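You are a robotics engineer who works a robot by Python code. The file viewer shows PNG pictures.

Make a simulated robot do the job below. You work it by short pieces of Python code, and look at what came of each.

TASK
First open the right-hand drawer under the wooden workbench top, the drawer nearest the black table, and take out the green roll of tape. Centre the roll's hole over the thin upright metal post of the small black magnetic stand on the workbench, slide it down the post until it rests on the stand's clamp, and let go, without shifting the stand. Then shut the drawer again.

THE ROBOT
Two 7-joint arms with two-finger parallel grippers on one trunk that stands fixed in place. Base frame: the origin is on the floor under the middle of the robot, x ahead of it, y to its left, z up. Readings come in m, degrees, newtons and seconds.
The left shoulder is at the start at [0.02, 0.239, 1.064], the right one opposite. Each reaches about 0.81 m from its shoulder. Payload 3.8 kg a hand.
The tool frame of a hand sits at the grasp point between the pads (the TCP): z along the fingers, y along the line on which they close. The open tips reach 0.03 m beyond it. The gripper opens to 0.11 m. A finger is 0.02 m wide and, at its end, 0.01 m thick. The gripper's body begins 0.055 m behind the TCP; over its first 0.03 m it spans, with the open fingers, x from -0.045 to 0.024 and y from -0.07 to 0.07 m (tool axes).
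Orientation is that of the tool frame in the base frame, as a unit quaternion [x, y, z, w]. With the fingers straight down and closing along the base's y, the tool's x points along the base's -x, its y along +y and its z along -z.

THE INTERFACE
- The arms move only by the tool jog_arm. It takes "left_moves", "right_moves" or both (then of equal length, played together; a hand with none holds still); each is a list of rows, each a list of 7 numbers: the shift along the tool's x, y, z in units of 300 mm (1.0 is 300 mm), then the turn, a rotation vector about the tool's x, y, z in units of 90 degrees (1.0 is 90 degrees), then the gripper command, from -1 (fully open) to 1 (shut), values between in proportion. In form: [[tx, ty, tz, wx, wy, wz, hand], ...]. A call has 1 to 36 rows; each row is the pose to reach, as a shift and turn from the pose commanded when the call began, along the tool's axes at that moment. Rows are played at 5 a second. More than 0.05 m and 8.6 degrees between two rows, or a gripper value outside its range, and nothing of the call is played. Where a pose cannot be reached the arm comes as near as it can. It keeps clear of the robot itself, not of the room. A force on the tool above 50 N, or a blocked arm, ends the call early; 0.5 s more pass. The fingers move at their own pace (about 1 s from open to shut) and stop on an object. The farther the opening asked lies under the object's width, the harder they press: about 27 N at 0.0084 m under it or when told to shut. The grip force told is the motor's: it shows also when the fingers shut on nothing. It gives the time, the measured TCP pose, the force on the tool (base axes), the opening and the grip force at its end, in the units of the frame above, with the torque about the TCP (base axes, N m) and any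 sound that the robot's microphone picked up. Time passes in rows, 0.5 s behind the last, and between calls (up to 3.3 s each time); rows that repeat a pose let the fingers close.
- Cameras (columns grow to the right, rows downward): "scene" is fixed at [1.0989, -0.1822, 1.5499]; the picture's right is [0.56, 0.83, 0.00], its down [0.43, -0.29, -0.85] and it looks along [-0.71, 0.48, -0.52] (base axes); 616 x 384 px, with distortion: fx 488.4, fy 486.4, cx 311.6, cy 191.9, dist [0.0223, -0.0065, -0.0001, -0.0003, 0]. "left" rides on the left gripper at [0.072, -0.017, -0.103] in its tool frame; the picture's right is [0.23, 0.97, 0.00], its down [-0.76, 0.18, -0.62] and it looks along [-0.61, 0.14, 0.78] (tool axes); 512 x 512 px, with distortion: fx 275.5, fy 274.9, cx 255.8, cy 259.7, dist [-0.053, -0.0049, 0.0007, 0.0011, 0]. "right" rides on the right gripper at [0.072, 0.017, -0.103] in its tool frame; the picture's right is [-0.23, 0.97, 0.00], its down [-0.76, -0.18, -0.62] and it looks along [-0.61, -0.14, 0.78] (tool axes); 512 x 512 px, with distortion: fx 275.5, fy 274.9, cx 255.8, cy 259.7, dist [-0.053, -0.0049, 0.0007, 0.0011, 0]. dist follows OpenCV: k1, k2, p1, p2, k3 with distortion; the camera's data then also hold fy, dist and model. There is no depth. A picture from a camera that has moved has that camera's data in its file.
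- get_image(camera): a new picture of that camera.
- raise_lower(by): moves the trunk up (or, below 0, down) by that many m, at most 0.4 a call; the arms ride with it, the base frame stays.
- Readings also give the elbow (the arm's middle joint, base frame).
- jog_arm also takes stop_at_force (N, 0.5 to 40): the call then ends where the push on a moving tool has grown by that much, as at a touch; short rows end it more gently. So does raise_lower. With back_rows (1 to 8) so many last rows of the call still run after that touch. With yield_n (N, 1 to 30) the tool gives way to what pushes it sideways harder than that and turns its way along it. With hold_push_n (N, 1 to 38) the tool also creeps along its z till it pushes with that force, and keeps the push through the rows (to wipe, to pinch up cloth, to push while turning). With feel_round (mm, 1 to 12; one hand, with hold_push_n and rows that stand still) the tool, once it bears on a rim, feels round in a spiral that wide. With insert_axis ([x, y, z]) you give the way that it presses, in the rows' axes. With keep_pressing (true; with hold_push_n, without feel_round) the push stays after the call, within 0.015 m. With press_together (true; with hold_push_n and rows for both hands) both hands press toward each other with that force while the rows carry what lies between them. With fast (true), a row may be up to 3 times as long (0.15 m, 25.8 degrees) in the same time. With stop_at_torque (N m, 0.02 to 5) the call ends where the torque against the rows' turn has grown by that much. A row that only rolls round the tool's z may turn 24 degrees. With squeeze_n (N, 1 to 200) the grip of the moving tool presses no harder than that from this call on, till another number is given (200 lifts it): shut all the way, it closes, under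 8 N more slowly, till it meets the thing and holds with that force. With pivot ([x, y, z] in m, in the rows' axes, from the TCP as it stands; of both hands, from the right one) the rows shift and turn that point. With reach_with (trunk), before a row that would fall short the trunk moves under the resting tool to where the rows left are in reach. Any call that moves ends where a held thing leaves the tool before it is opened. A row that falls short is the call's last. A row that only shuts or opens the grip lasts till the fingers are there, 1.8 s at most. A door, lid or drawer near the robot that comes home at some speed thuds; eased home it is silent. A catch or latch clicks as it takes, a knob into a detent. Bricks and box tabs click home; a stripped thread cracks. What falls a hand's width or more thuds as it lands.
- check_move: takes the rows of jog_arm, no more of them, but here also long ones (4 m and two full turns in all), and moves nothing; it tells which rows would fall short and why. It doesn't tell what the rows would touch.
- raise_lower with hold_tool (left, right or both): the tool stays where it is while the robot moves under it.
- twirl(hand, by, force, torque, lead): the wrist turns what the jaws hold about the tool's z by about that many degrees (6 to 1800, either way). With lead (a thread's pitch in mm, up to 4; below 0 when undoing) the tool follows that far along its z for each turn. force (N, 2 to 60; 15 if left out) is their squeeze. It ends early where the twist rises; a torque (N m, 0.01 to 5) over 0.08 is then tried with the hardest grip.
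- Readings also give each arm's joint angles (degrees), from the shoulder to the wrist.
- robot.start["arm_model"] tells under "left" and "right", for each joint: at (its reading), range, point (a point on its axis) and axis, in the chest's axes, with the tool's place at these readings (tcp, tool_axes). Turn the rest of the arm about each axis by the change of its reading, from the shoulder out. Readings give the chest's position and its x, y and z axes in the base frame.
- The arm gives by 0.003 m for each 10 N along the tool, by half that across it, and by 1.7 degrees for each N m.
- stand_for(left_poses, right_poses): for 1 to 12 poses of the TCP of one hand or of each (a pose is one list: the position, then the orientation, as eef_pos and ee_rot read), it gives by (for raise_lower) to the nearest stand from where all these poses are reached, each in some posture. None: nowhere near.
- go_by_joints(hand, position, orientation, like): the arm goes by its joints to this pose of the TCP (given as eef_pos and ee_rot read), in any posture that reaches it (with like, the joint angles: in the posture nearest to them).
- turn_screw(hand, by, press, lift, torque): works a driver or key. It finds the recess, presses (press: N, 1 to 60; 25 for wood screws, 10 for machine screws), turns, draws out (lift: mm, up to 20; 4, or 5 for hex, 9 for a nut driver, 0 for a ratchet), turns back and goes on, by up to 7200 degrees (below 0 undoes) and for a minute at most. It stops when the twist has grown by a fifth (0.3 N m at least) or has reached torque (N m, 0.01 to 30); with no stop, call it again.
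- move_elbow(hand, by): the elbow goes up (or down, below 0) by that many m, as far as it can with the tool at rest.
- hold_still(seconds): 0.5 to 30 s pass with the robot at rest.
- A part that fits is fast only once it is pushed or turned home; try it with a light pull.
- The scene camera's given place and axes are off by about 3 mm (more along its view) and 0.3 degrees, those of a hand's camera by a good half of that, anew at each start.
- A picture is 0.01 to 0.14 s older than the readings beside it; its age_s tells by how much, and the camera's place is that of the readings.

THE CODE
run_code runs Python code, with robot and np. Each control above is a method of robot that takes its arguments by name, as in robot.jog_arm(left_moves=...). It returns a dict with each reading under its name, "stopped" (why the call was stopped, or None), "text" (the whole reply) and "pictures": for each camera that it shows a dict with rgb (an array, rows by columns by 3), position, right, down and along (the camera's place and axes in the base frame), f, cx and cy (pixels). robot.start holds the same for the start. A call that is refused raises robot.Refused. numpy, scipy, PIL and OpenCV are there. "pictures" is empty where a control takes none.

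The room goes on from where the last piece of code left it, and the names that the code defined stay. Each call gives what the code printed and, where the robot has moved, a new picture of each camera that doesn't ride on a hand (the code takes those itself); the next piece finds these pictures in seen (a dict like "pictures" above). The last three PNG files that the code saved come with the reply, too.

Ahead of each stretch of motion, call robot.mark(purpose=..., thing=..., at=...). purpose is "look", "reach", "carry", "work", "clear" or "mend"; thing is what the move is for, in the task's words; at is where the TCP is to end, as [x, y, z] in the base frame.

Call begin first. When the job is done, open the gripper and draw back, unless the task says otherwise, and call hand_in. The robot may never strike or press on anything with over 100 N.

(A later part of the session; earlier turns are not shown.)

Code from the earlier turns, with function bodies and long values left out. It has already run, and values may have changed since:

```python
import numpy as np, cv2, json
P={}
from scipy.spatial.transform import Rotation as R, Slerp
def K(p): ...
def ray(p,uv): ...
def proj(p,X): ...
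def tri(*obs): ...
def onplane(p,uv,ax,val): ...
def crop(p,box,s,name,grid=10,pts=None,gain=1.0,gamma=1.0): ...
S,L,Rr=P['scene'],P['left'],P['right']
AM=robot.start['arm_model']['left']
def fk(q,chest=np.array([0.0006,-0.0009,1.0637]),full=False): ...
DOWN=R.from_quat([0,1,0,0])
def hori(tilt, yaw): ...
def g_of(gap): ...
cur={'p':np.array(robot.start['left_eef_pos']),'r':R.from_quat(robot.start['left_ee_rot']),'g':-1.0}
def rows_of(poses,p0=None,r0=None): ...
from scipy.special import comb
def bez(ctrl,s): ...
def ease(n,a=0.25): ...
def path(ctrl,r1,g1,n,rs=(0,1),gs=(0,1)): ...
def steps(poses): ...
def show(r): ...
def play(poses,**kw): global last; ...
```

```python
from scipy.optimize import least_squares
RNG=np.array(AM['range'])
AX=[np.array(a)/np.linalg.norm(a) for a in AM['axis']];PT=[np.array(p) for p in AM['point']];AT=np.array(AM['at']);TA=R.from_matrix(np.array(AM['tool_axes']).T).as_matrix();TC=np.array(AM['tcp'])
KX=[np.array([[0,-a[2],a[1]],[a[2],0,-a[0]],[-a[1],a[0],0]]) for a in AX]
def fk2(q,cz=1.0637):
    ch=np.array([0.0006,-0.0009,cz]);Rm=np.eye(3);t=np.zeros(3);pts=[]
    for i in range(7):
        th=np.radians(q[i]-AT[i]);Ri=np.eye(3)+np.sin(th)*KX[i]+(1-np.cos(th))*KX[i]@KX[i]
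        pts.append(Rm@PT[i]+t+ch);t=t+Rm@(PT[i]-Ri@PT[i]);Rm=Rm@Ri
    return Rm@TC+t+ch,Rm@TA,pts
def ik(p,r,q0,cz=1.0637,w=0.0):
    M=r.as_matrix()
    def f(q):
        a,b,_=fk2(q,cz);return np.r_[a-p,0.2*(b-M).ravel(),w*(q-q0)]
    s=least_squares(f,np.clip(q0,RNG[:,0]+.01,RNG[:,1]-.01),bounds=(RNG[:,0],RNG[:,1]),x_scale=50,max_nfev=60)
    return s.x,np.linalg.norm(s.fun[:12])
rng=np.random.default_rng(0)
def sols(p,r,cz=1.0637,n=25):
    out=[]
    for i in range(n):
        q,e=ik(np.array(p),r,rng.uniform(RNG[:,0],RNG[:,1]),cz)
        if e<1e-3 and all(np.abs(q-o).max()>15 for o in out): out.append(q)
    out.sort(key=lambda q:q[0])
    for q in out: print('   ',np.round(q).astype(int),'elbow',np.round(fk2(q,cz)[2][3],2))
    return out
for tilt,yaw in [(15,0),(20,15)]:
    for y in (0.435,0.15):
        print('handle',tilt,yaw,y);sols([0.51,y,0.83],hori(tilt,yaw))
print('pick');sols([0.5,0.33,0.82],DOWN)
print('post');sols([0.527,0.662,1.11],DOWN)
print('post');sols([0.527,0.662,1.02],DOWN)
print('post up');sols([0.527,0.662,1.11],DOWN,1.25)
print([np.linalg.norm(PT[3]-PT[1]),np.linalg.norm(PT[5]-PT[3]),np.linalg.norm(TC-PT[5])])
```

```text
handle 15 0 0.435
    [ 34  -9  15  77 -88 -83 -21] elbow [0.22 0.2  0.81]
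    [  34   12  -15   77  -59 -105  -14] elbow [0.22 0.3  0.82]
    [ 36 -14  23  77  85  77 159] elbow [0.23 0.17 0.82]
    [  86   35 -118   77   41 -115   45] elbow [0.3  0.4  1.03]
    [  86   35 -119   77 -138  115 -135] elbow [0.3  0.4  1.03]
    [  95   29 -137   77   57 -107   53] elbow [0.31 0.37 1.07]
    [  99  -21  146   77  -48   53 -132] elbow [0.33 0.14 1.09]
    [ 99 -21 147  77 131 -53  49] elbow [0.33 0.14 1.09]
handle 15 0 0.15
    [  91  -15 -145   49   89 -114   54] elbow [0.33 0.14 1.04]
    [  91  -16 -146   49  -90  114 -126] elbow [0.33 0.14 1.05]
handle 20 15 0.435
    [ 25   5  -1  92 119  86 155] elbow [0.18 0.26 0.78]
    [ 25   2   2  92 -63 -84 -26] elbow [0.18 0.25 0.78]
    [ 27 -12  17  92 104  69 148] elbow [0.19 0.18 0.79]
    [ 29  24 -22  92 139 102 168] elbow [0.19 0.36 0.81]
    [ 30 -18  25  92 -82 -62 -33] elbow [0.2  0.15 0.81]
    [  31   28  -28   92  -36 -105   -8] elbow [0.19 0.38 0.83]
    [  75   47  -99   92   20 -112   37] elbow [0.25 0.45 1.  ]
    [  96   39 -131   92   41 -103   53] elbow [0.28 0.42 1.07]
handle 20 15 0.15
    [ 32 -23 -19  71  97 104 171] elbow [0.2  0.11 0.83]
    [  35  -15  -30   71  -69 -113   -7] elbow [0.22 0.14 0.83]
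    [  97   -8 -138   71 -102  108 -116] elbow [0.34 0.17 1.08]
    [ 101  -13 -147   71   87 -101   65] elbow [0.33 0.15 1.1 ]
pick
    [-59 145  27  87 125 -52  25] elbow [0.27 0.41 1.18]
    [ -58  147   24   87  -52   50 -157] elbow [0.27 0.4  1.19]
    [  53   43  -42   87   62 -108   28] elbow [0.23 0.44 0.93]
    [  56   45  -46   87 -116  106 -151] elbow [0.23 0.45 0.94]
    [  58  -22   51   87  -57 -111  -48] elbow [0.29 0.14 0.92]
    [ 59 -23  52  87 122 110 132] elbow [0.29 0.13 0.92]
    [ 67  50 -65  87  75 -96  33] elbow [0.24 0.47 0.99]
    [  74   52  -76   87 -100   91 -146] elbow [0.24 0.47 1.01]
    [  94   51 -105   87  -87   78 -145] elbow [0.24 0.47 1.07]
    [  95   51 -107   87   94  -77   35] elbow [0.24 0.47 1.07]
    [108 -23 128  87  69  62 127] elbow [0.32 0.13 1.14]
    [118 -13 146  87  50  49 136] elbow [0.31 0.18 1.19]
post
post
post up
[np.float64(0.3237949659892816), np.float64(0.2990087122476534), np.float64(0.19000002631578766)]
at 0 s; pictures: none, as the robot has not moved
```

```python
def pitched(az,pitch,top=True):
    r=R.from_euler('z',az,degrees=True)*R.from_euler('y',-pitch,degrees=True)*DOWN
    return r*R.from_euler('z',180,degrees=True) if top else r
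FL=R.from_euler('z',180,degrees=True)
print(pitched(40,35).as_matrix())
for cz in (1.0637,1.18):
  print('=====',cz)
  for z in (1.10,1.01):
    print('post',z);sols([0.52,0.655,z],pitched(40,38),cz,14)
  for az in (0,30):
    print('pick',az);sols([0.5,0.33,0.815],pitched(az,38),cz,14)
  for y in (0.35,0.435,0.15):
    print('handle',y);sols([0.51,y,0.83],hori(20,25),cz,14)
```

```text
[[ 0.6275  0.6428  0.4394]
 [ 0.5265 -0.766   0.3687]
 [ 0.5736  0.     -0.8192]]
===== 1.0637
post 1.1
    [ -39  119   42   61   90  -68 -146] elbow [0.15 0.51 1.19]
    [-35 122  33  61 -85  65  34] elbow [0.15 0.5  1.2 ]
    [ 80  31  22  61 163 101  -9] elbow [0.29 0.41 1.04]
    [  84   59  -35   61 -140   95   21] elbow [0.2  0.51 1.07]
    [  85   59  -35   61   40  -95 -159] elbow [0.2  0.51 1.07]
    [ 97  13  61  61 -62 -85 151] elbow [0.33 0.33 1.12]
    [ 100   65  -66   61   57  -88 -152] elbow [0.18 0.52 1.1 ]
    [ 112   66  -86   61 -115   83   30] elbow [0.17 0.52 1.12]
    [120   9  99  61  78  60 -33] elbow [0.3  0.31 1.22]
    [ 125   66 -107   61 -106   78   32] elbow [0.16 0.52 1.15]
post 1.01
    [-40 115  33  70 -93  57  42] elbow [0.14 0.52 1.16]
    [ 65  28  29  70 -14 -98 171] elbow [0.28 0.4  0.97]
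    [  68   66  -37   70   48  -85 -150] elbow [0.17 0.53 1.03]
    [  83   71  -60   70 -123   79   35] elbow [0.15 0.53 1.06]
    [ 92   7  74  70 -64 -74 143] elbow [0.34 0.31 1.08]
    [ 102   73  -89   70 -114   73   38] elbow [0.14 0.54 1.09]
    [134  19 136  70  37  30 -24] elbow [0.25 0.36 1.26]
    [139  25 146  70  10  26  -7] elbow [0.22 0.39 1.26]
pick 0
    [ -59  126   30  114 -137   37   87] elbow [0.21 0.49 1.14]
    [-52 138  15 114  33 -28 -72] elbow [0.23 0.45 1.19]
    [  25   50  -24  114   37  -78 -146] elbow [0.14 0.48 0.88]
    [  28   54  -29  114 -141   76   38] elbow [0.14 0.49 0.9 ]
    [  55   66  -67  114 -135   62   54] elbow [0.15 0.52 0.99]
    [ 100   65 -121  114 -134   48   70] elbow [0.18 0.52 1.08]
    [ 119   56 -147  114   44  -39  -96] elbow [0.2  0.5  1.14]
    [ 119  -18  147  114  134   44 -120] elbow [0.31 0.15 1.19]
pick 30
    [ -63  136   35  113 -130   58  115] elbow [0.25 0.45 1.15]
    [-58 143  25 113  51 -51 -58] elbow [0.26 0.42 1.18]
    [  37   47  -39  113   24  -95 -112] elbow [0.18 0.46 0.89]
    [  42   50  -47  113 -153   93   73] elbow [0.18 0.47 0.91]
    [  94   56 -114  113 -136   73  100] elbow [0.22 0.49 1.07]
    [ 109   50 -134  113   48  -65  -71] elbow [0.24 0.47 1.12]
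    [ 114   47 -140  113 -131   61  112] elbow [0.24 0.46 1.14]
handle 0.35
    [ 20  -3  -6  99 -65 -82 -25] elbow [0.16 0.22 0.77]
    [ 20 -21  11  99 -78 -64 -32] elbow [0.15 0.13 0.79]
    [  30   24  -35   99  -39 -106   -7] elbow [0.19 0.35 0.81]
    [ 105   22 -147   99 -128   97 -111] elbow [0.32 0.35 1.12]
handle 0.435
    [ 21  22 -15  99 -43 -90 -16] elbow [0.16 0.35 0.79]
    [ 27 -23  30  99 -73 -49 -43] elbow [0.18 0.13 0.81]
    [  36   43  -46   99  -18 -104    7] elbow [0.18 0.44 0.87]
    [  73   52  -99   99   12 -106   36] elbow [0.23 0.47 0.99]
    [  92   46 -126   99 -154  101 -130] elbow [0.26 0.45 1.06]
    [  98   43 -134   99   31  -99   55] elbow [0.27 0.44 1.08]
handle 0.15
    [ 24 -22 -19  81  96  94 167] elbow [0.17 0.11 0.81]
    [ 27 -17 -26  81 -77 -99 -12] elbow [0.18 0.13 0.8 ]
    [  34   -6  -41   81  -60 -112   -6] elbow [0.22 0.18 0.81]
    [  99   -5 -137   81 -111  106 -112] elbow [0.34 0.19 1.09]
    [ 100   -6 -139   81   71 -104   69] elbow [0.34 0.18 1.1 ]
===== 1.18
post 1.1
    [-34 135  -7  71 -58  32  37] elbow [0.17 0.47 1.35]
    [  53   51   -2   71   25  -93 -162] elbow [0.2  0.49 1.08]
    [  61   66  -31   71 -134   83   31] elbow [0.16 0.53 1.13]
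    [ 80  10  63  71 130  81 -32] elbow [0.33 0.32 1.14]
    [  94   73  -82   71 -116   71   39] elbow [0.14 0.54 1.19]
    [105   6  97  71 -81 -57 136] elbow [0.33 0.3  1.26]
    [ 115   73 -111   71 -109   65   42] elbow [0.14 0.54 1.22]
    [ 127   71 -129   71   77  -61 -137] elbow [0.14 0.53 1.24]
    [133  20 138  71  38  26 -26] elbow [0.25 0.37 1.36]
post 1.01
    [ -51  115   27   73   82  -42 -127] elbow [0.15 0.53 1.25]
    [-50 147 -24  73  -3  12   3] elbow [0.24 0.42 1.33]
    [-46 123   9  73 -87  32  54] elbow [0.17 0.51 1.28]
    [  39   49    3   73 -155   83   20] elbow [0.18 0.48 1.04]
    [  43   63  -20   73   42  -75 -147] elbow [0.15 0.52 1.08]
    [ 56  18  46  73 -22 -84 163] elbow [0.28 0.36 1.03]
    [  75   74  -73   73   60  -62 -136] elbow [0.13 0.54 1.16]
    [  80   75  -81   73 -118   60   45] elbow [0.13 0.54 1.17]
    [ 95   6 101  73 -70 -52 131] elbow [0.34 0.3  1.2 ]
    [118  18 134  73  74  25 -51] elbow [0.3  0.36 1.3 ]
pick 0
    [   9   27   -7  103 -159   70   13] elbow [0.1  0.38 0.9 ]
    [ 13  -4  20 103   5 -78 159] elbow [0.12 0.23 0.87]
    [  16   44  -27  103 -153   63   32] elbow [0.11 0.45 0.96]
    [  29   55  -49  103   30  -55 -133] elbow [0.13 0.49 1.01]
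    [  42   60  -68  103 -149   51   58] elbow [0.15 0.5  1.05]
    [  57   61  -87  103   30  -47 -113] elbow [0.17 0.51 1.08]
    [  95  -22  138  103  149   51 -118] elbow [0.33 0.13 1.18]
    [  98   50 -144  103   21  -34  -75] elbow [0.24 0.47 1.19]
pick 30
    [  14   24  -16  102   -1  -83 -133] elbow [0.12 0.36 0.9 ]
    [  69   52 -101  102 -151   68  102] elbow [0.22 0.48 1.09]
    [  86   48 -125  102   33  -62  -66] elbow [0.25 0.46 1.15]
    [  96   41 -142  102 -144   56  125] elbow [0.28 0.43 1.19]
handle 0.35
    [ 17   5 -15  83 -61 -81  -2] elbow [0.14 0.26 0.88]
    [ 17 -21  18  83  91  54 170] elbow [0.14 0.13 0.9 ]
    [ 17 -22  19  83 -91 -52 -10] elbow [0.14 0.12 0.9 ]
    [  23   19  -36   83  136   94 -172] elbow [0.17 0.33 0.9 ]
    [  29   25  -48   83  -33 -100   15] elbow [0.18 0.36 0.93]
    [  79   26 -131   83 -147  100 -116] elbow [0.31 0.36 1.1 ]
handle 0.435
    [ 15  -1   7  83 113  62 169] elbow [0.13 0.24 0.88]
    [ 16  16 -13  83 -51 -77  -1] elbow [0.13 0.32 0.89]
    [ 24  32 -38  83 -33 -90  12] elbow [0.16 0.39 0.93]
    [  69   41 -114   83   15  -96   52] elbow [0.26 0.43 1.08]
    [  80   36 -132   83   26  -93   62] elbow [0.29 0.41 1.11]
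    [  85   32 -141   83 -147   90 -113] elbow [0.3  0.39 1.13]
    [ 85 -22 142  83 -90  36 -82] elbow [0.32 0.13 1.13]
    [  87   29 -147   83   37  -87   70] elbow [0.31 0.38 1.14]
handle 0.15
    [ 22 -23 -14  63 -87 -86   7] elbow [0.16 0.11 0.92]
    [  29   -9  -39   63  -61 -101   12] elbow [0.19 0.17 0.91]
    [  37   -2  -56   63  -40 -110   19] elbow [0.23 0.2  0.93]
    [  42    1  -67   63  152  114 -155] elbow [0.25 0.22 0.95]
    [  65    2 -109   63 -156  115 -127] elbow [0.31 0.22 1.03]
    [  71   -1 -120   63   37 -112   59] elbow [0.32 0.21 1.06]
    [  77   -6 -134   63 -127  105 -115] elbow [0.33 0.18 1.09]
at 0 s; pictures: none, as the robot has not moved
```

```python
RH=hori(20,25)*FL
print(RH.as_matrix())
H=np.array([0.51,0.437,0.83]);zt=RH.apply([0,0,1])
pre=H-0.10*zt;print(pre)
q0=np.array(robot.start['left_joint angles'])
for seed in ([95,35,-135,105,35,-100,-120],[85,42,-120,108,25,-105,-130]):
    q1,e=ik(pre,RH,np.array(seed,float));print(q1,e)
    for s in np.linspace(0,1,11):
        p,M,pts=fk2(q0+(q1-q0)*s);print(round(s,1),'tcp',p,'z',np.round(M[:,2],2),'elbow',np.round(pts[3],2),'wrist',np.round(pts[5],2))
print(robot.stand_for(left_poses=[list(pre)+list(RH.as_quat()),list(H)+list(RH.as_quat()),list(H-[0,0.28,0])+list(RH.as_quat()),[0.52,0.655,1.10]+list(pitched(40,38).as_quat())])['text'])
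```

```text
[[ 0.9063  0.      0.4226]
 [-0.3971 -0.342   0.8517]
 [ 0.1445 -0.9397 -0.31  ]]
[0.4677 0.3518 0.861 ]
[ 108.3912   29.703  -142.777   111.8221   49.1161 -105.6569 -110.4405] 2.400822724167973e-09
0.0 tcp [0.3116 0.4541 1.2635] z [ 0. -0. -1.] elbow [0.05 0.45 1.31] wrist [0.31 0.45 1.45]
0.1 tcp [0.2705 0.5496 1.1922] z [-0.05 -0.05 -1.  ] elbow [0.01 0.5  1.26] wrist [0.28 0.56 1.38]
0.2 tcp [0.2432 0.6019 1.0947] z [-0.14 -0.12 -0.98] elbow [-0.    0.53  1.2 ] wrist [0.27 0.63 1.28]
0.3 tcp [0.2386 0.6104 0.991 ] z [-0.26 -0.17 -0.95] elbow [0.01 0.55 1.14] wrist [0.29 0.64 1.17]
0.4 tcp [0.2554 0.5835 0.9   ] z [-0.38 -0.15 -0.91] elbow [0.03 0.56 1.08] wrist [0.33 0.61 1.07]
0.5 tcp [0.2863 0.5349 0.8331] z [-0.47 -0.04 -0.88] elbow [0.08 0.56 1.04] wrist [0.38 0.54 1.  ]
0.6 tcp [0.3231 0.4789 0.7934] z [-0.47  0.17 -0.86] elbow [0.13 0.54 1.02] wrist [0.41 0.45 0.96]
0.7 tcp [0.3608 0.4273 0.7788] z [-0.37  0.42 -0.83] elbow [0.19 0.51 1.02] wrist [0.43 0.35 0.94]
0.8 tcp [0.3978 0.3877 0.7861] z [-0.15  0.65 -0.74] elbow [0.24 0.47 1.04] wrist [0.43 0.26 0.93]
0.9 tcp [0.4339 0.3627 0.8134] z [ 0.14  0.81 -0.57] elbow [0.28 0.43 1.08] wrist [0.41 0.21 0.92]
1.0 tcp [0.4677 0.3518 0.861 ] z [ 0.42  0.85 -0.31] elbow [0.3  0.38 1.13] wrist [0.39 0.19 0.92]
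[ 103.1665   34.7633 -134.9067  111.8221   43.1099 -110.8544 -115.6986] 3.6306163187541823e-11
0.0 tcp [0.3116 0.4541 1.2635] z [ 0. -0. -1.] elbow [0.05 0.45 1.31] wrist [0.31 0.45 1.45]
0.1 tcp [0.2704 0.5482 1.1959] z [-0.06 -0.03 -1.  ] elbow [0.02 0.49 1.26] wrist [0.28 0.55 1.39]
0.2 tcp [0.2407 0.6028 1.104 ] z [-0.16 -0.09 -0.98] elbow [-0.    0.53  1.21] wrist [0.27 0.62 1.29]
0.3 tcp [0.2318 0.6177 1.0053] z [-0.28 -0.12 -0.95] elbow [0.   0.55 1.15] wrist [0.29 0.64 1.19]
0.4 tcp [0.2443 0.5997 0.9167] z [-0.4  -0.1  -0.91] elbow [0.03 0.56 1.09] wrist [0.32 0.62 1.09]
0.5 tcp [0.2729 0.5601 0.8491] z [-0.48  0.02 -0.88] elbow [0.07 0.56 1.05] wrist [0.36 0.56 1.02]
0.6 tcp [0.3108 0.5106 0.807 ] z [-0.49  0.22 -0.85] elbow [0.12 0.54 1.02] wrist [0.4  0.47 0.97]
0.7 tcp [0.3525 0.4604 0.7899] z [-0.38  0.46 -0.81] elbow [0.17 0.52 1.02] wrist [0.42 0.37 0.94]
0.8 tcp [0.3942 0.4155 0.795 ] z [-0.16  0.68 -0.72] elbow [0.23 0.49 1.03] wrist [0.42 0.29 0.93]
0.9 tcp [0.4334 0.3791 0.8194] z [ 0.13  0.82 -0.55] elbow [0.27 0.45 1.06] wrist [0.41 0.22 0.92]
1.0 tcp [0.4677 0.3518 0.861 ] z [ 0.42  0.85 -0.31] elbow [0.29 0.4  1.11] wrist [0.39 0.19 0.92]
by: 0.0
at 0 s; pictures: scene
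```

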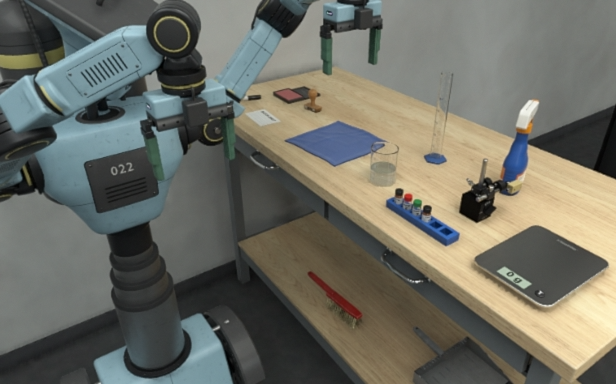

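```python
from scipy.optimize import minimize
qpre=np.array([108.4,29.7,-142.8,111.8,49.1,-105.7,-110.4])
def cost(q1,zmin=1.09,pr=False):
    F=[fk2(q0+(q1-q0)*s) for s in np.linspace(0,1,11)]
    ps=np.array([f[0] for f in F]);c=np.linalg.norm(np.diff(ps,axis=0),axis=1).sum()+np.linalg.norm(ps[-1]-pre)
    Ms=[f[1] for f in F]+[RH.as_matrix()]
    ang=sum(np.arccos(np.clip((np.trace(a.T@b)-1)/2,-1,1)) for a,b in zip(Ms,Ms[1:]))
    tot=c+0.15*ang+300*np.sum(np.maximum(0,zmin-ps[:,2])**2)+300*max(0,ps[-1,1]-0.40)**2+0.001*max(0,q1[1]-58)**2+0.0008*np.linalg.norm(q1-qpre)+0.0008*np.linalg.norm(q1-q0)
    if pr:
        print('len',c,'ang',np.degrees(ang))
        for p,M,pts in F:print('tcp',p,'z',np.round(M[:,2],2),'x',np.round(M[:,0],2),'elbow',np.round(pts[3],2),'wrist',np.round(pts[5],2))
    return tot
for seed in ([120,55,-110,110,90,-105,-60],[80,55,-50,110,90,-105,-60]):
    s=minimize(cost,np.array(seed,float),bounds=[(a+3,b-3) for a,b in RNG],method='L-BFGS-B',options={'maxiter':150})
    print(s.x,s.fun);cost(s.x,pr=True)
```

```text
[  14.8868   59.2649   44.1514  128.1037   95.6297 -100.1166   54.4089] 1.2777820036477787
len 0.4908121073562367 ang 179.99273361129792
tcp [0.3116 0.4541 1.2635] z [ 0. -0. -1.] x [-1.  0. -0.] elbow [0.05 0.45 1.31] wrist [0.31 0.45 1.45]
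tcp [0.3107 0.4669 1.2333] z [ 0.03 -0.04 -1.  ] x [-1.   -0.03 -0.03] elbow [0.04 0.48 1.28] wrist [0.31 0.48 1.42]
tcp [0.3111 0.4739 1.2044] z [ 0.07 -0.08 -0.99] x [-1.   -0.05 -0.06] elbow [0.04 0.51 1.25] wrist [0.3  0.49 1.39]
tcp [0.3126 0.4756 1.1776] z [ 0.12 -0.12 -0.99] x [-0.99 -0.08 -0.11] elbow [0.04 0.53 1.21] wrist [0.29 0.5  1.36]
tcp [0.3151 0.4727 1.1537] z [ 0.19 -0.16 -0.97] x [-0.98 -0.11 -0.17] elbow [0.04 0.54 1.17] wrist [0.28 0.5  1.34]
tcp [0.3182 0.4659 1.1332] z [ 0.26 -0.21 -0.94] x [-0.96 -0.14 -0.24] elbow [0.04 0.55 1.13] wrist [0.27 0.51 1.31]
tcp [0.3217 0.4561 1.1165] z [ 0.35 -0.25 -0.9 ] x [-0.93 -0.19 -0.31] elbow [0.04 0.56 1.09] wrist [0.26 0.5  1.29]
tcp [0.325  0.4439 1.1039] z [ 0.44 -0.3  -0.85] x [-0.89 -0.25 -0.37] elbow [0.05 0.56 1.04] wrist [0.24 0.5  1.27]
tcp [0.3277 0.4302 1.0953] z [ 0.53 -0.34 -0.78] x [-0.84 -0.33 -0.44] elbow [0.06 0.55 1.  ] wrist [0.23 0.49 1.24]
tcp [0.3293 0.4158 1.0906] z [ 0.63 -0.37 -0.68] x [-0.77 -0.41 -0.48] elbow [0.07 0.54 0.96] wrist [0.21 0.49 1.22]
tcp [0.3294 0.4013 1.0894] z [ 0.71 -0.4  -0.58] x [-0.7  -0.51 -0.51] elbow [0.08 0.53 0.93] wrist [0.19 0.48 1.2 ]
[  14.9017   59.2651   44.1412  128.0938   95.6398 -100.1318   54.3945] 1.2777820229336425
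len 0.49082589673497146 ang 179.99733505150292
tcp [0.3116 0.4541 1.2635] z [ 0. -0. -1.] x [-1.  0. -0.] elbow [0.05 0.45 1.31] wrist [0.31 0.45 1.45]
tcp [0.3107 0.4669 1.2333] z [ 0.03 -0.04 -1.  ] x [-1.   -0.03 -0.03] elbow [0.04 0.48 1.28] wrist [0.31 0.48 1.42]
tcp [0.311  0.4739 1.2044] z [ 0.07 -0.08 -0.99] x [-1.   -0.05 -0.06] elbow [0.04 0.51 1.25] wrist [0.3  0.49 1.39]
tcp [0.3126 0.4756 1.1776] z [ 0.12 -0.12 -0.99] x [-0.99 -0.08 -0.11] elbow [0.04 0.53 1.21] wrist [0.29 0.5  1.36]
tcp [0.315  0.4727 1.1537] z [ 0.19 -0.16 -0.97] x [-0.98 -0.11 -0.17] elbow [0.04 0.54 1.17] wrist [0.28 0.5  1.34]
tcp [0.3182 0.4659 1.1332] z [ 0.26 -0.21 -0.94] x [-0.96 -0.14 -0.24] elbow [0.04 0.55 1.13] wrist [0.27 0.51 1.31]
tcp [0.3217 0.4561 1.1165] z [ 0.35 -0.25 -0.9 ] x [-0.93 -0.19 -0.31] elbow [0.04 0.56 1.09] wrist [0.26 0.5  1.29]
tcp [0.325  0.4439 1.1039] z [ 0.44 -0.3  -0.85] x [-0.89 -0.25 -0.37] elbow [0.05 0.56 1.04] wrist [0.24 0.5  1.27]
tcp [0.3277 0.4302 1.0953] z [ 0.53 -0.34 -0.78] x [-0.84 -0.33 -0.44] elbow [0.06 0.55 1.  ] wrist [0.23 0.49 1.24]
tcp [0.3293 0.4158 1.0906] z [ 0.63 -0.37 -0.68] x [-0.77 -0.41 -0.48] elbow [0.07 0.54 0.96] wrist [0.21 0.49 1.22]
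tcp [0.3294 0.4013 1.0894] z [ 0.71 -0.4  -0.58] x [-0.7  -0.51 -0.51] elbow [0.08 0.53 0.93] wrist [0.19 0.48 1.2 ]
at 0 s; pictures: none, as the robot has not moved
```

```python
def cost2(q1):
    el=np.array([fk2(q0+(q1-q0)*s)[2][3][2] for s in np.linspace(0.4,1,5)])
    return cost(q1)+300*np.sum(np.maximum(0,1.055-el)**2)
B=[(a+4,b-4) for a,b in RNG];B[0]=(90,160);B[6]=(-150,-20)
for seed in ([120,55,-110,110,90,-105,-60],[140,50,-130,110,70,-105,-90]):
    s=minimize(cost2,np.array(seed,float),bounds=B,method='L-BFGS-B',options={'maxiter':200})
    print(s.x,s.fun);cost(s.x,pr=True)
```

```text
[  90.       62.6071  -41.1632  119.5405  114.0325 -111.      -24.0072] 1.6300903518470238
len 0.7446693282392866 ang 238.86949511023326
tcp [0.3116 0.4541 1.2635] z [ 0. -0. -1.] x [-1.  0. -0.] elbow [0.05 0.45 1.31] wrist [0.31 0.45 1.45]
tcp [0.2812 0.4908 1.24  ] z [ 0.04 -0.07 -1.  ] x [-1.    0.02 -0.04] elbow [0.02 0.48 1.28] wrist [0.27 0.51 1.43]
tcp [0.2617 0.5134 1.2076] z [ 0.07 -0.15 -0.99] x [-0.99  0.07 -0.08] elbow [-0.    0.51  1.24] wrist [0.25 0.54 1.39]
tcp [0.2547 0.5213 1.1721] z [ 0.09 -0.23 -0.97] x [-0.98  0.15 -0.13] elbow [-0.01  0.53  1.2 ] wrist [0.24 0.57 1.36]
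tcp [0.2592 0.5146 1.1387] z [ 0.1  -0.3  -0.95] x [-0.95  0.26 -0.19] elbow [-0.01  0.55  1.16] wrist [0.24 0.57 1.32]
tcp [0.2728 0.4945 1.1122] z [ 0.11 -0.35 -0.93] x [-0.88  0.4  -0.25] elbow [0.01 0.56 1.12] wrist [0.25 0.56 1.29]
tcp [0.2911 0.4626 1.0952] z [ 0.11 -0.38 -0.92] x [-0.78  0.54 -0.32] elbow [0.03 0.56 1.09] wrist [0.27 0.54 1.27]
tcp [0.3096 0.4214 1.0887] z [ 0.11 -0.39 -0.91] x [-0.63  0.68 -0.37] elbow [0.07 0.56 1.07] wrist [0.29 0.5  1.26]
tcp [0.3241 0.3738 1.0916] z [ 0.12 -0.38 -0.92] x [-0.44  0.81 -0.39] elbow [0.11 0.55 1.06] wrist [0.3  0.45 1.27]
tcp [0.3313 0.3228 1.1012] z [ 0.15 -0.34 -0.93] x [-0.22  0.9  -0.37] elbow [0.15 0.54 1.07] wrist [0.3  0.39 1.28]
tcp [0.3297 0.2716 1.1138] z [ 0.21 -0.28 -0.94] x [ 0.02  0.96 -0.28] elbow [0.19 0.52 1.09] wrist [0.29 0.33 1.29]
[  90.       62.6087  -41.165   119.5368  114.0303 -111.      -24.0108] 1.630090351135834
len 0.7446585432081345 ang 238.86865526852318
tcp [0.3116 0.4541 1.2635] z [ 0. -0. -1.] x [-1.  0. -0.] elbow [0.05 0.45 1.31] wrist [0.31 0.45 1.45]
tcp [0.2812 0.4908 1.24  ] z [ 0.04 -0.07 -1.  ] x [-1.    0.02 -0.04] elbow [0.02 0.48 1.28] wrist [0.27 0.51 1.43]
tcp [0.2617 0.5134 1.2076] z [ 0.07 -0.15 -0.99] x [-0.99  0.07 -0.08] elbow [-0.    0.51  1.24] wrist [0.25 0.54 1.39]
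tcp [0.2547 0.5213 1.1721] z [ 0.09 -0.23 -0.97] x [-0.98  0.15 -0.13] elbow [-0.01  0.53  1.2 ] wrist [0.24 0.57 1.36]
tcp [0.2592 0.5146 1.1387] z [ 0.1  -0.3  -0.95] x [-0.95  0.26 -0.19] elbow [-0.01  0.55  1.16] wrist [0.24 0.57 1.32]
tcp [0.2728 0.4945 1.1122] z [ 0.11 -0.35 -0.93] x [-0.88  0.4  -0.25] elbow [0.01 0.56 1.12] wrist [0.25 0.56 1.29]
tcp [0.2911 0.4626 1.0952] z [ 0.11 -0.38 -0.92] x [-0.78  0.54 -0.32] elbow [0.03 0.56 1.09] wrist [0.27 0.54 1.27]
tcp [0.3096 0.4215 1.0887] z [ 0.11 -0.39 -0.91] x [-0.63  0.68 -0.37] elbow [0.07 0.56 1.07] wrist [0.29 0.5  1.26]
tcp [0.3241 0.3738 1.0916] z [ 0.12 -0.38 -0.92] x [-0.44  0.81 -0.39] elbow [0.11 0.55 1.06] wrist [0.3  0.45 1.27]
tcp [0.3313 0.3228 1.1012] z [ 0.15 -0.34 -0.93] x [-0.22  0.9  -0.37] elbow [0.15 0.54 1.07] wrist [0.3  0.39 1.28]
tcp [0.3297 0.2716 1.1138] z [ 0.21 -0.28 -0.94] x [ 0.02  0.96 -0.28] elbow [0.19 0.52 1.09] wrist [0.29 0.33 1.29]
at 0 s; pictures: none, as the robot has not moved
```

```python
robot.mark(purpose='reach',thing='handle of the right-hand drawer',at=[0.51,0.437,0.83])
r=robot.raise_lower(by=0.17,hold_tool='left');show(r);last=r
cur.update(p=np.array(r['left_eef_pos']),r=R.from_quat(r['left_ee_rot']))
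P1=robot.get_image(camera='left')['pictures']['left']
PR1=robot.get_image(camera='right')['pictures']['right']
crop(PR1,(362,0,512,200),5,'a.png',grid=10,gamma=0.7)
```

```text
stopped: None
time_s: 3.2
left_eef_pos: [0.312, 0.4548, 1.2635]
left_ee_rot: [0.0, 1.0, -0.001, 0.001]
left_wrist_force: [0.7, 0.6, -0.7]
left_wrist_torque: [0.0, 0.01, -0.04]
left_finger_gap: 0.1099
left_grip_force: 0.2
left_joint angles: [9.0, 119.7, 7.2, 105.2, 123.1, -97.2, 17.0]
left_elbow: [0.0253, 0.5141, 1.4022]
trunk travel left (down, up): [-0.331, 0.239]
chest position: [-0.0002, -0.0004, 1.2341]
at 3 s; pictures: scene, a.png
```

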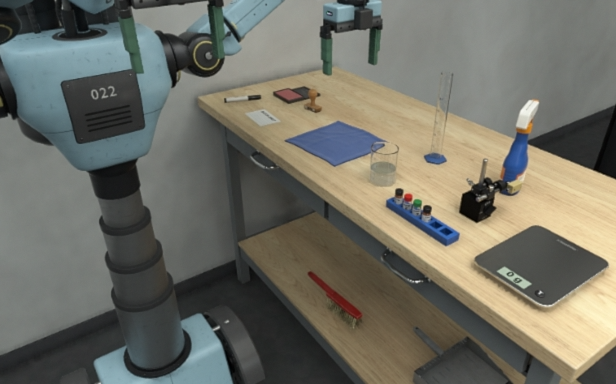

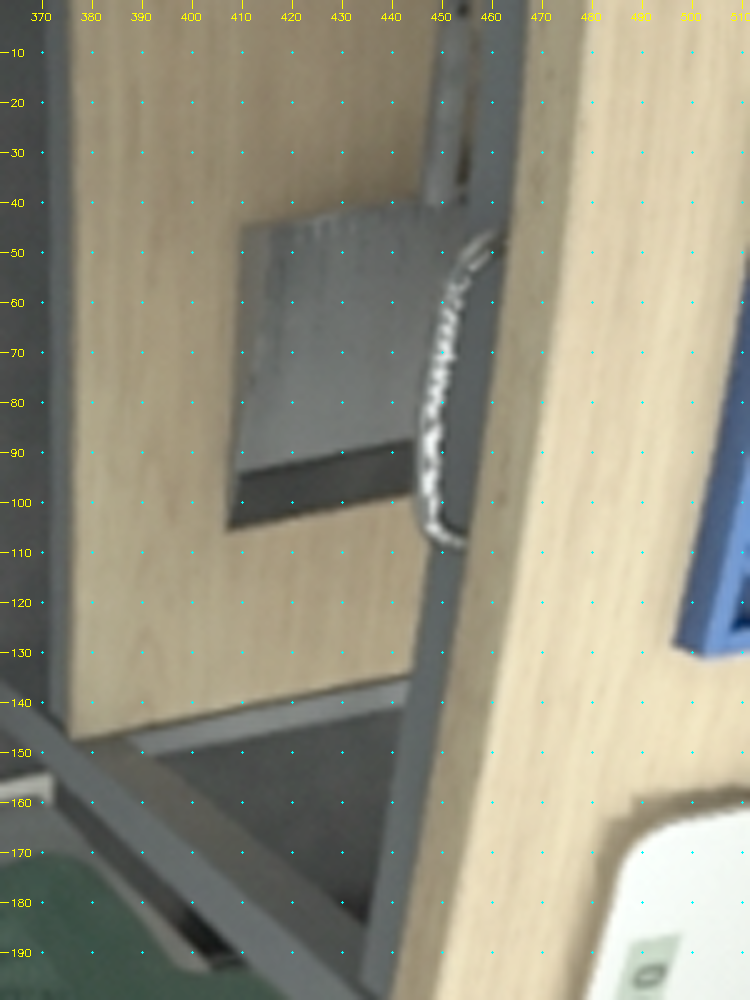

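```python
CZ=1.2341
for z in (0.81,0.82,0.83):
    print(z,[np.round(onplane(PR1,uv,2,z)[:2],3).tolist() for uv in [(462,47),(454,56),(450.5,68),(448.5,80),(447.3,95),(449,106),(454,108)]])
print([onplane(PR1,uv,2,0.91) for uv in [(479,0),(465,110),(449,195)]])
print('dustpan corner',tri((Rr,(433.5,45.5)),(PR1,(410,44.5))),tri((S,(413,371)),(PR1,(410,44.5))))
print('rack corner',tri((S,(446,245.5)),(PR1,(496,129))),tri((L,(257,255.5)),(PR1,(496,129))))
q0=np.array(last['left_joint angles'])
def trace(q1):
    for s in np.linspace(0,1,7):
        p,M,pts=fk2(q0+(q1-q0)*s,CZ);print('  tcp',p,'z',np.round(M[:,2],2),'x',np.round(M[:,0],2),'elbow',np.round(pts[3],2),'wrist',np.round(pts[5],2))
print((RH*DOWN.inv()).as_rotvec(degrees=True))
rv=(RH*DOWN.inv()).as_rotvec()
for f in (0.45,):
    Rm=R.from_rotvec(rv*f)*DOWN
    for seed in ([70,60,-70,110,80,-90,-30],[90,55,-100,110,80,-90,-30]):
        q1,e=ik(np.array([0.41,0.35,1.09]),Rm,np.array(seed,float),CZ);print(q1,e);trace(q1)
```

```text
0.81 [[0.423, 0.476], [0.437, 0.461], [0.458, 0.457], [0.481, 0.455], [0.511, 0.457], [0.535, 0.464], [0.541, 0.476]]
0.82 [[0.421, 0.47], [0.435, 0.455], [0.457, 0.451], [0.479, 0.449], [0.508, 0.451], [0.532, 0.458], [0.538, 0.47]]
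0.83 [[0.42, 0.464], [0.434, 0.45], [0.455, 0.445], [0.477, 0.444], [0.506, 0.445], [0.529, 0.452], [0.535, 0.464]]
[array([0.3436, 0.4386, 0.91  ]), array([0.5194, 0.437 , 0.91  ]), array([0.7005, 0.4361, 0.91  ])]
dustpan corner (array([0.4454, 0.6139, 0.2661]), [2.825733018756047e-05, 2.8257330187618492e-05]) (array([0.4484, 0.6177, 0.2967]), [0.016800123715067904, 0.01680012371506767])
rack corner (array([0.5719, 0.5191, 0.9056]), [0.00553585903975858, 0.005535859039758643]) (array([0.5744, 0.5155, 0.9092]), [0.006962880571812707, 0.006962880571812811])
[-29.6138 -93.5332 133.5792]
[ 42.4459  76.7187 -39.1636 138.054   47.1054 -84.6798 117.8662] 5.676755062953116e-11
  tcp [0.3118 0.4547 1.2629] z [-0. -0. -1.] x [-1. -0.  0.] elbow [0.02 0.52 1.4 ] wrist [0.31 0.45 1.45]
  tcp [0.3129 0.4816 1.2133] z [ 0.04  0.09 -1.  ] x [-0.96 -0.26 -0.06] elbow [0.02 0.54 1.36] wrist [0.31 0.47 1.4 ]
  tcp [0.3216 0.4904 1.167 ] z [ 0.1   0.16 -0.98] x [-0.87 -0.46 -0.16] elbow [0.02 0.55 1.32] wrist [0.3  0.46 1.35]
  tcp [0.3385 0.4808 1.1281] z [ 0.19  0.22 -0.96] x [-0.75 -0.6  -0.28] elbow [0.03 0.56 1.28] wrist [0.3  0.44 1.31]
  tcp [0.362  0.4532 1.1005] z [ 0.32  0.25 -0.92] x [-0.6 -0.7 -0.4] elbow [0.05 0.56 1.24] wrist [0.3  0.41 1.27]
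  tcp [0.3879 0.4089 1.0872] z [ 0.48  0.23 -0.85] x [-0.44 -0.77 -0.46] elbow [0.07 0.56 1.21] wrist [0.3  0.37 1.25]
  tcp [0.41 0.35 1.09] z [ 0.65  0.16 -0.74] x [-0.29 -0.85 -0.44] elbow [0.1  0.55 1.18] wrist [0.29 0.32 1.23]
[ 84.5421  81.205  -84.8984 138.051   48.8785 -77.5928 124.313 ] 1.457854214134505e-13
  tcp [0.3118 0.4547 1.2629] z [-0. -0. -1.] x [-1. -0.  0.] elbow [0.02 0.52 1.4 ] wrist [0.31 0.45 1.45]
  tcp [0.303  0.4948 1.2124] z [ 0.05  0.07 -1.  ] x [-0.94 -0.33 -0.07] elbow [0.   0.54 1.36] wrist [0.29 0.48 1.4 ]
  tcp [0.3073 0.5078 1.1611] z [ 0.11  0.13 -0.98] x [-0.81 -0.56 -0.17] elbow [-0.    0.55  1.32] wrist [0.29 0.48 1.35]
  tcp [0.3261 0.4953 1.1182] z [ 0.2   0.18 -0.96] x [-0.67 -0.69 -0.27] elbow [0.01 0.56 1.28] wrist [0.29 0.46 1.3 ]
  tcp [0.3552 0.4612 1.091 ] z [ 0.32  0.22 -0.92] x [-0.52 -0.77 -0.36] elbow [0.03 0.56 1.25] wrist [0.29 0.42 1.27]
  tcp [0.3863 0.4106 1.0823] z [ 0.48  0.21 -0.85] x [-0.39 -0.81 -0.43] elbow [0.06 0.56 1.23] wrist [0.29 0.37 1.24]
  tcp [0.41 0.35 1.09] z [ 0.65  0.16 -0.74] x [-0.29 -0.85 -0.44] elbow [0.1  0.55 1.23] wrist [0.29 0.32 1.23]
at 3 s; pictures: none, as the robot has not moved
```

```python
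H=np.array([0.495,0.445,0.825]);pre=H-0.11*zt
for seed in ([75,35,-125,90,20,-100,-120],[30,30,-45,90,-30,-90,-160]):
    q,e=ik(pre,RH,np.array(seed,float),CZ);print('pre',q,e,fk2(q,CZ)[2][3])
q1=np.array([75,60,-95,115,55,-80,-65.])
p,M,_=fk2(q1,CZ);print(p,M)
def c3(q1):
    F=[fk2(q0+(q1-q0)*s,CZ) for s in np.linspace(0,1,9)]
    ps=np.array([f[0] for f in F]);c=np.linalg.norm(np.diff(ps,axis=0),axis=1).sum()+np.linalg.norm(ps[-1]-pre)
    zz=F[-1][1][:,2];want=np.array([0.25,0.15,-0.95])
    return c+300*np.sum(np.maximum(0,1.09-ps[:,2])**2)+30*(ps[-1,1]-0.35)**2+0.001*max(0,q1[1]-60)**2+0.3*np.sum((zz-want)**2)+1e-5*(q1[0]-85)**2+1e-4*(q1[6]+65)**2
s=minimize(c3,q1,bounds=[(a+5,b-5) for a,b in RNG],method='L-BFGS-B',options={'ftol':1e-12,'gtol':1e-8});q1=s.x;print(q1);trace(q1)
```

```text
pre [  72.4656   31.2134 -126.8409   92.3245   26.0343 -108.1264 -111.2998] 2.462344701044405e-13 [0.2899 0.3848 1.1304]
pre [  17.2194   26.7153  -43.3706   92.3272  -39.9465 -101.3236 -164.7237] 5.0026903276355e-13 [0.1291 0.3647 0.9566]
[0.4318 0.3175 0.9309] [[ 0.5435  0.7961  0.2661]
 [ 0.7707 -0.5989  0.2176]
 [ 0.3326  0.0869 -0.9391]]
[  26.6282   60.9837   -5.3944  129.2703   69.8712 -110.      -65.0013]
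  tcp [0.3118 0.4547 1.2629] z [-0. -0. -1.] x [-1. -0.  0.] elbow [0.02 0.52 1.4 ] wrist [0.31 0.45 1.45]
  tcp [0.3097 0.4664 1.2204] z [ 0.  0. -1.] x [-0.96  0.29 -0.  ] elbow [0.03 0.54 1.35] wrist [0.31 0.47 1.41]
  tcp [0.3139 0.4657 1.18  ] z [ 0.02  0.01 -1.  ] x [-0.83  0.56 -0.01] elbow [0.03 0.56 1.3 ] wrist [0.31 0.46 1.37]
  tcp [0.3238 0.4534 1.1445] z [ 0.06  0.02 -1.  ] x [-0.62  0.79 -0.03] elbow [0.05 0.56 1.25] wrist [0.31 0.45 1.33]
  tcp [0.3383 0.4305 1.1163] z [ 0.13  0.02 -0.99] x [-0.35  0.94 -0.03] elbow [0.07 0.56 1.19] wrist [0.31 0.43 1.3 ]
  tcp [0.3554 0.3986 1.0975] z [ 0.21  0.01 -0.98] x [-0.05  1.   -0.  ] elbow [0.09 0.54 1.15] wrist [0.31 0.4  1.28]
  tcp [0.373  0.3596 1.0896] z [ 0.32 -0.02 -0.95] x [0.24 0.97 0.06] elbow [0.12 0.52 1.11] wrist [0.31 0.36 1.27]
at 3 s; pictures: none, as the robot has not moved
```

```python
def sim(q,poses,cz,every=3):
    q=np.array(q,float)
    for i,(p,r,g) in enumerate(poses):
        q,e=ik(np.array(p),r,q,cz,w=1e-5)
        if i%every==every-1 or i==len(poses)-1: print('  ',np.round(p,3),np.round(q).astype(int),round(e,4),'elbow',np.round(fk2(q,cz)[2][3],2))
    return q
W=np.array([0.385,0.35,1.095]);RW=R.from_matrix(fk2(q1,CZ)[1]);RW=R.from_euler('x',5,degrees=True)*RW
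qW,e=ik(W,RW,np.array([65,72,-55,130,80,-95,-65.]),CZ);print(qW,e);trace(qW)
save=dict(cur);cur.update(p=W,r=RW)
ps=path([pre-0.03*zt+[0,0,0.05],pre],RH,g_of(0.045),20);print(steps(ps));sim(qW,ps,CZ)
cur.update(save)
```

```text
[ 63.8086  75.5644 -52.4608 128.6341  75.7402 -94.4584 -56.522 ] 3.892788497355317e-15
  tcp [0.3118 0.4547 1.2629] z [-0. -0. -1.] x [-1. -0.  0.] elbow [0.02 0.52 1.4 ] wrist [0.31 0.45 1.45]
  tcp [0.3031 0.4782 1.2217] z [ 0.02  0.   -1.  ] x [-0.98  0.21 -0.02] elbow [0.01 0.54 1.36] wrist [0.3  0.48 1.41]
  tcp [0.3049 0.4822 1.1793] z [ 0.04  0.01 -1.  ] x [-0.89  0.45 -0.04] elbow [0.01 0.55 1.32] wrist [0.3  0.48 1.37]
  tcp [0.3172 0.4684 1.1418] z [ 0.08  0.01 -1.  ] x [-0.72  0.69 -0.05] elbow [0.02 0.56 1.28] wrist [0.3  0.47 1.33]
  tcp [0.3375 0.4395 1.1139] z [ 0.13  0.03 -0.99] x [-0.46  0.89 -0.03] elbow [0.05 0.56 1.24] wrist [0.31 0.43 1.3 ]
  tcp [0.3616 0.3988 1.0981] z [ 0.21  0.05 -0.98] x [-0.12  0.99  0.02] elbow [0.08 0.56 1.22] wrist [0.32 0.39 1.28]
  tcp [0.385 0.35  1.095] z [ 0.32  0.07 -0.95] x [0.24 0.96 0.15] elbow [0.12 0.54 1.2 ] wrist [0.33 0.34 1.27]
(np.float64(0.021301176730370148), np.float64(7.649527932509646))
   [0.391 0.347 1.074] [ 63  72 -56 127  71 -98 -60] 0.0 elbow [0.14 0.54 1.19]
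   [0.407 0.341 1.019] [  63   62  -66  122   58 -105  -71] 0.0 elbow [0.18 0.51 1.17]
   [0.422 0.338 0.964] [  63   53  -78  115   45 -110  -85] 0.0 elbow [0.22 0.48 1.14]
   [0.434 0.339 0.918] [  64   46  -91  106   33 -112  -98] 0.0 elbow [0.24 0.45 1.13]
   [0.443 0.344 0.882] [  64   39 -104   98   23 -112 -110] 0.0 elbow [0.26 0.42 1.11]
   [0.448 0.35  0.862] [  65   36 -113   93   17 -111 -118] 0.0 elbow [0.27 0.4  1.1 ]
   [0.449 0.351 0.859] [  65   35 -115   92   16 -111 -119] 0.0 elbow [0.27 0.4  1.1 ]
at 3 s; pictures: none, as the robot has not moved
```

```python
r=robot.go_by_joints(hand='left',position=W.tolist(),orientation=RW.as_quat().tolist(),like=qW.tolist());show(r);last=r
cur.update(p=np.array(r['left_eef_pos']),r=R.from_quat(r['left_ee_rot']))
ps=path([pre-0.03*zt+[0,0,0.05],pre],RH,g_of(0.045),19);print(steps(ps))
print(robot.check_move(left_moves=rows_of(ps+[(H,RH,0)]+[(H-[0,d,0],RH,0) for d in(0.05,0.1,0.15,0.2,0.25,0.3,0.35)]))['text'])
```

```text
stopped: None
time_s: 5.6
left_eef_pos: [0.3849, 0.35, 1.0955]
left_ee_rot: [0.784, 0.598, 0.148, 0.071]
left_wrist_force: [0.4, 0.7, 0.5]
left_wrist_torque: [-0.02, 0.02, -0.01]
left_finger_gap: 0.1099
left_grip_force: 0.0
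left_joint angles: [62.6, 75.1, -51.2, 128.6, 75.4, -94.8, -56.6]
left_elbow: [0.1205, 0.5459, 1.2035]
trunk travel left (down, up): [-0.331, 0.239]
chest position: [-0.0003, -0.0003, 1.2344]
(np.float64(0.022108442950948992), np.float64(8.042234735454517))
every row is in reach
at 6 s; pictures: scene
```

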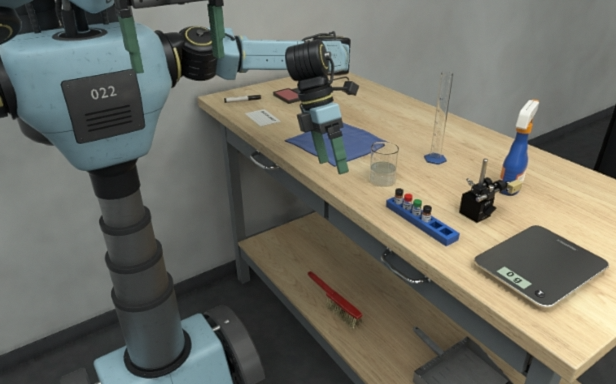

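```python
def pic(c='left'): return robot.get_image(camera=c)['pictures'][c]
def full(p,name,pts=None,gamma=0.8): crop(p,(0,0,p['rgb'].shape[1],p['rgb'].shape[0]),2,name,grid=50,pts=pts,gamma=gamma)
P2=pic();full(P2,'a.png',proj(P2,H))
print([np.round(p+r_.apply([0.072,-0.017,-0.103]),2).tolist() for p,r_,g in ps[::3]])
r=play(ps)
P3=pic();full(P3,'b.png',proj(P3,H))
```

```text
[[0.36, 0.42, 1.2], [0.38, 0.4, 1.17], [0.43, 0.35, 1.12], [0.46, 0.31, 1.06], [0.47, 0.27, 1.0], [0.47, 0.25, 0.94], [0.47, 0.24, 0.92]]
stopped: None
time_s: 9.6
left_eef_pos: [0.4489, 0.3506, 0.8586]
left_ee_rot: [0.8, -0.123, 0.174, -0.561]
left_wrist_force: [0.1, 0.7, 0.4]
left_wrist_torque: [-0.03, 0.01, -0.02]
left_finger_gap: 0.046
left_grip_force: 0.1
left_joint angles: [62.7, 35.3, -111.9, 91.8, 14.1, -111.6, -121.2]
left_elbow: [0.261, 0.4059, 1.0989]
left joints allow a turn about the tool's z of: [70.0, -350.0]
trunk travel left (down, up): [-0.331, 0.239]
chest position: [-0.0001, -0.0005, 1.2344]
at 10 s; pictures: scene, a.png, b.png
```

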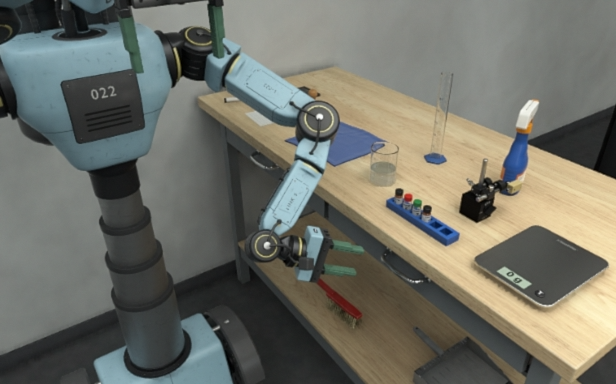

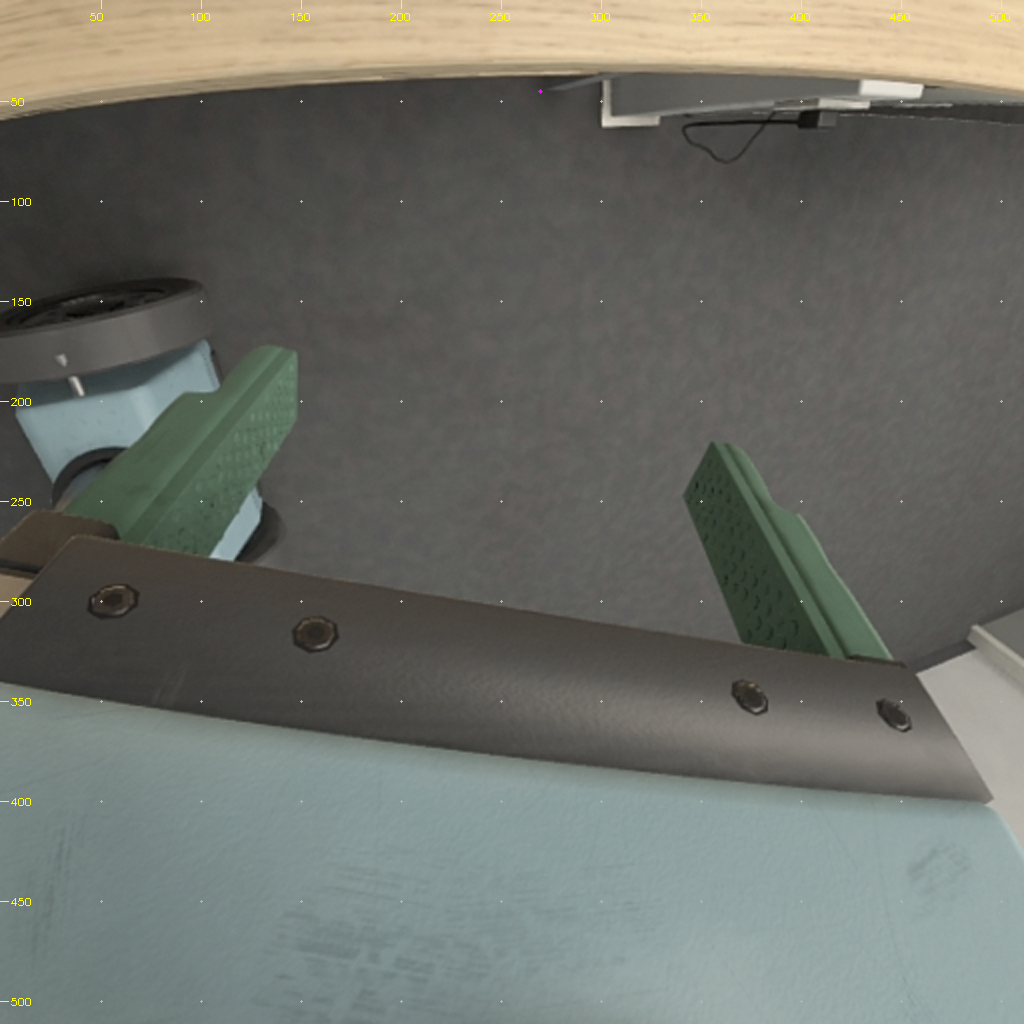

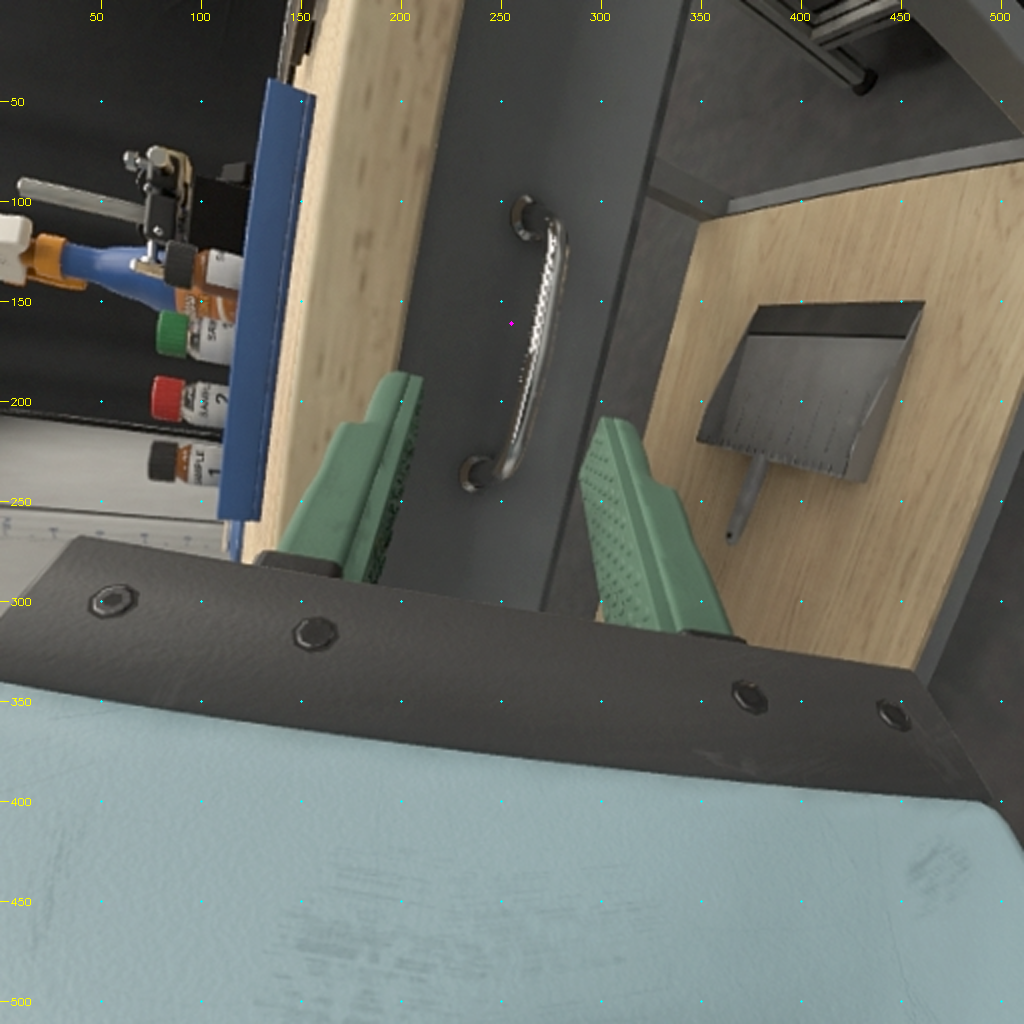

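```python
print('foot r',tri((P3,(264,108)),(S,(427,279))))
print('foot l',tri((P3,(238.5,236)),(S,(388,249))),tri((P3,(238.5,236)),(PR1,(462,47))))
for z in (0.805,0.81,0.815,0.82,0.825):
    print(z,[np.round(onplane(P3,uv,2,z)[:2],3).tolist() for uv in [(238.5,236),(252,235),(262,205),(271,165),(277,135),(278,115),(264,108)]])
for y in (0.445,0.455,0.465): print(onplane(P3,(271,165),1,y))
print('bench lower edge',onplane(P3,(203,165),1,0.445),onplane(P3,(228,20),1,0.445),'top',onplane(P3,(148,165),1,0.445))
print('post',tri((P3,(9,93)),(L,(347.6,296.5))),tri((P3,(9,93)),(S,(485,159.7))))
print('red',tri((P3,(76,198)),(L,(287,203.5))),tri((P3,(76,198)),(S,(408.3,196.5))))
crop(P3,(0,55,140,165),8,'a.png',gamma=0.6)
crop(P3,(190,80,330,260),6,'b.png',gamma=0.6)
```

```text
foot r (array([0.5514, 0.5061, 0.8032]), [0.003450879081391204, 0.0034508790813913364])
foot l (array([0.4214, 0.507 , 0.8031]), [0.004502886443975614, 0.004502886443975573]) (array([0.4257, 0.4773, 0.8109]), [0.0033615568712345285, 0.0033615568712345805])
0.805 [[0.426, 0.494], [0.434, 0.464], [0.462, 0.457], [0.497, 0.456], [0.522, 0.457], [0.539, 0.463], [0.55, 0.494]]
0.81 [[0.428, 0.482], [0.435, 0.454], [0.463, 0.447], [0.496, 0.446], [0.519, 0.447], [0.535, 0.453], [0.546, 0.483]]
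0.815 [[0.43, 0.471], [0.437, 0.444], [0.463, 0.437], [0.494, 0.437], [0.517, 0.437], [0.532, 0.443], [0.543, 0.471]]
0.82 [[0.432, 0.46], [0.439, 0.434], [0.463, 0.428], [0.493, 0.427], [0.515, 0.427], [0.529, 0.433], [0.539, 0.46]]
0.825 [[0.434, 0.448], [0.44, 0.424], [0.464, 0.418], [0.492, 0.417], [0.512, 0.418], [0.526, 0.423], [0.535, 0.449]]
[0.4954 0.445  0.8106]
[0.4967 0.455  0.8055]
[0.4979 0.465  0.8003]
bench lower edge [0.4829 0.445  0.8649] [0.5801 0.445  0.8654] top [0.4746 0.445  0.9019]
post (array([0.5286, 0.6611, 1.0488]), [0.00102784783872492, 0.0010278478387248454]) (array([0.5285, 0.6662, 1.0526]), [0.0022668137375381993, 0.0022668137375381086])
red (array([0.4334, 0.5349, 0.9532]), [0.001682831715282764, 0.0016828317152828216]) (array([0.434 , 0.5408, 0.9549]), [0.0003165294771319809, 0.00031652947713179996])
at 10 s; pictures: a.png, b.png
```

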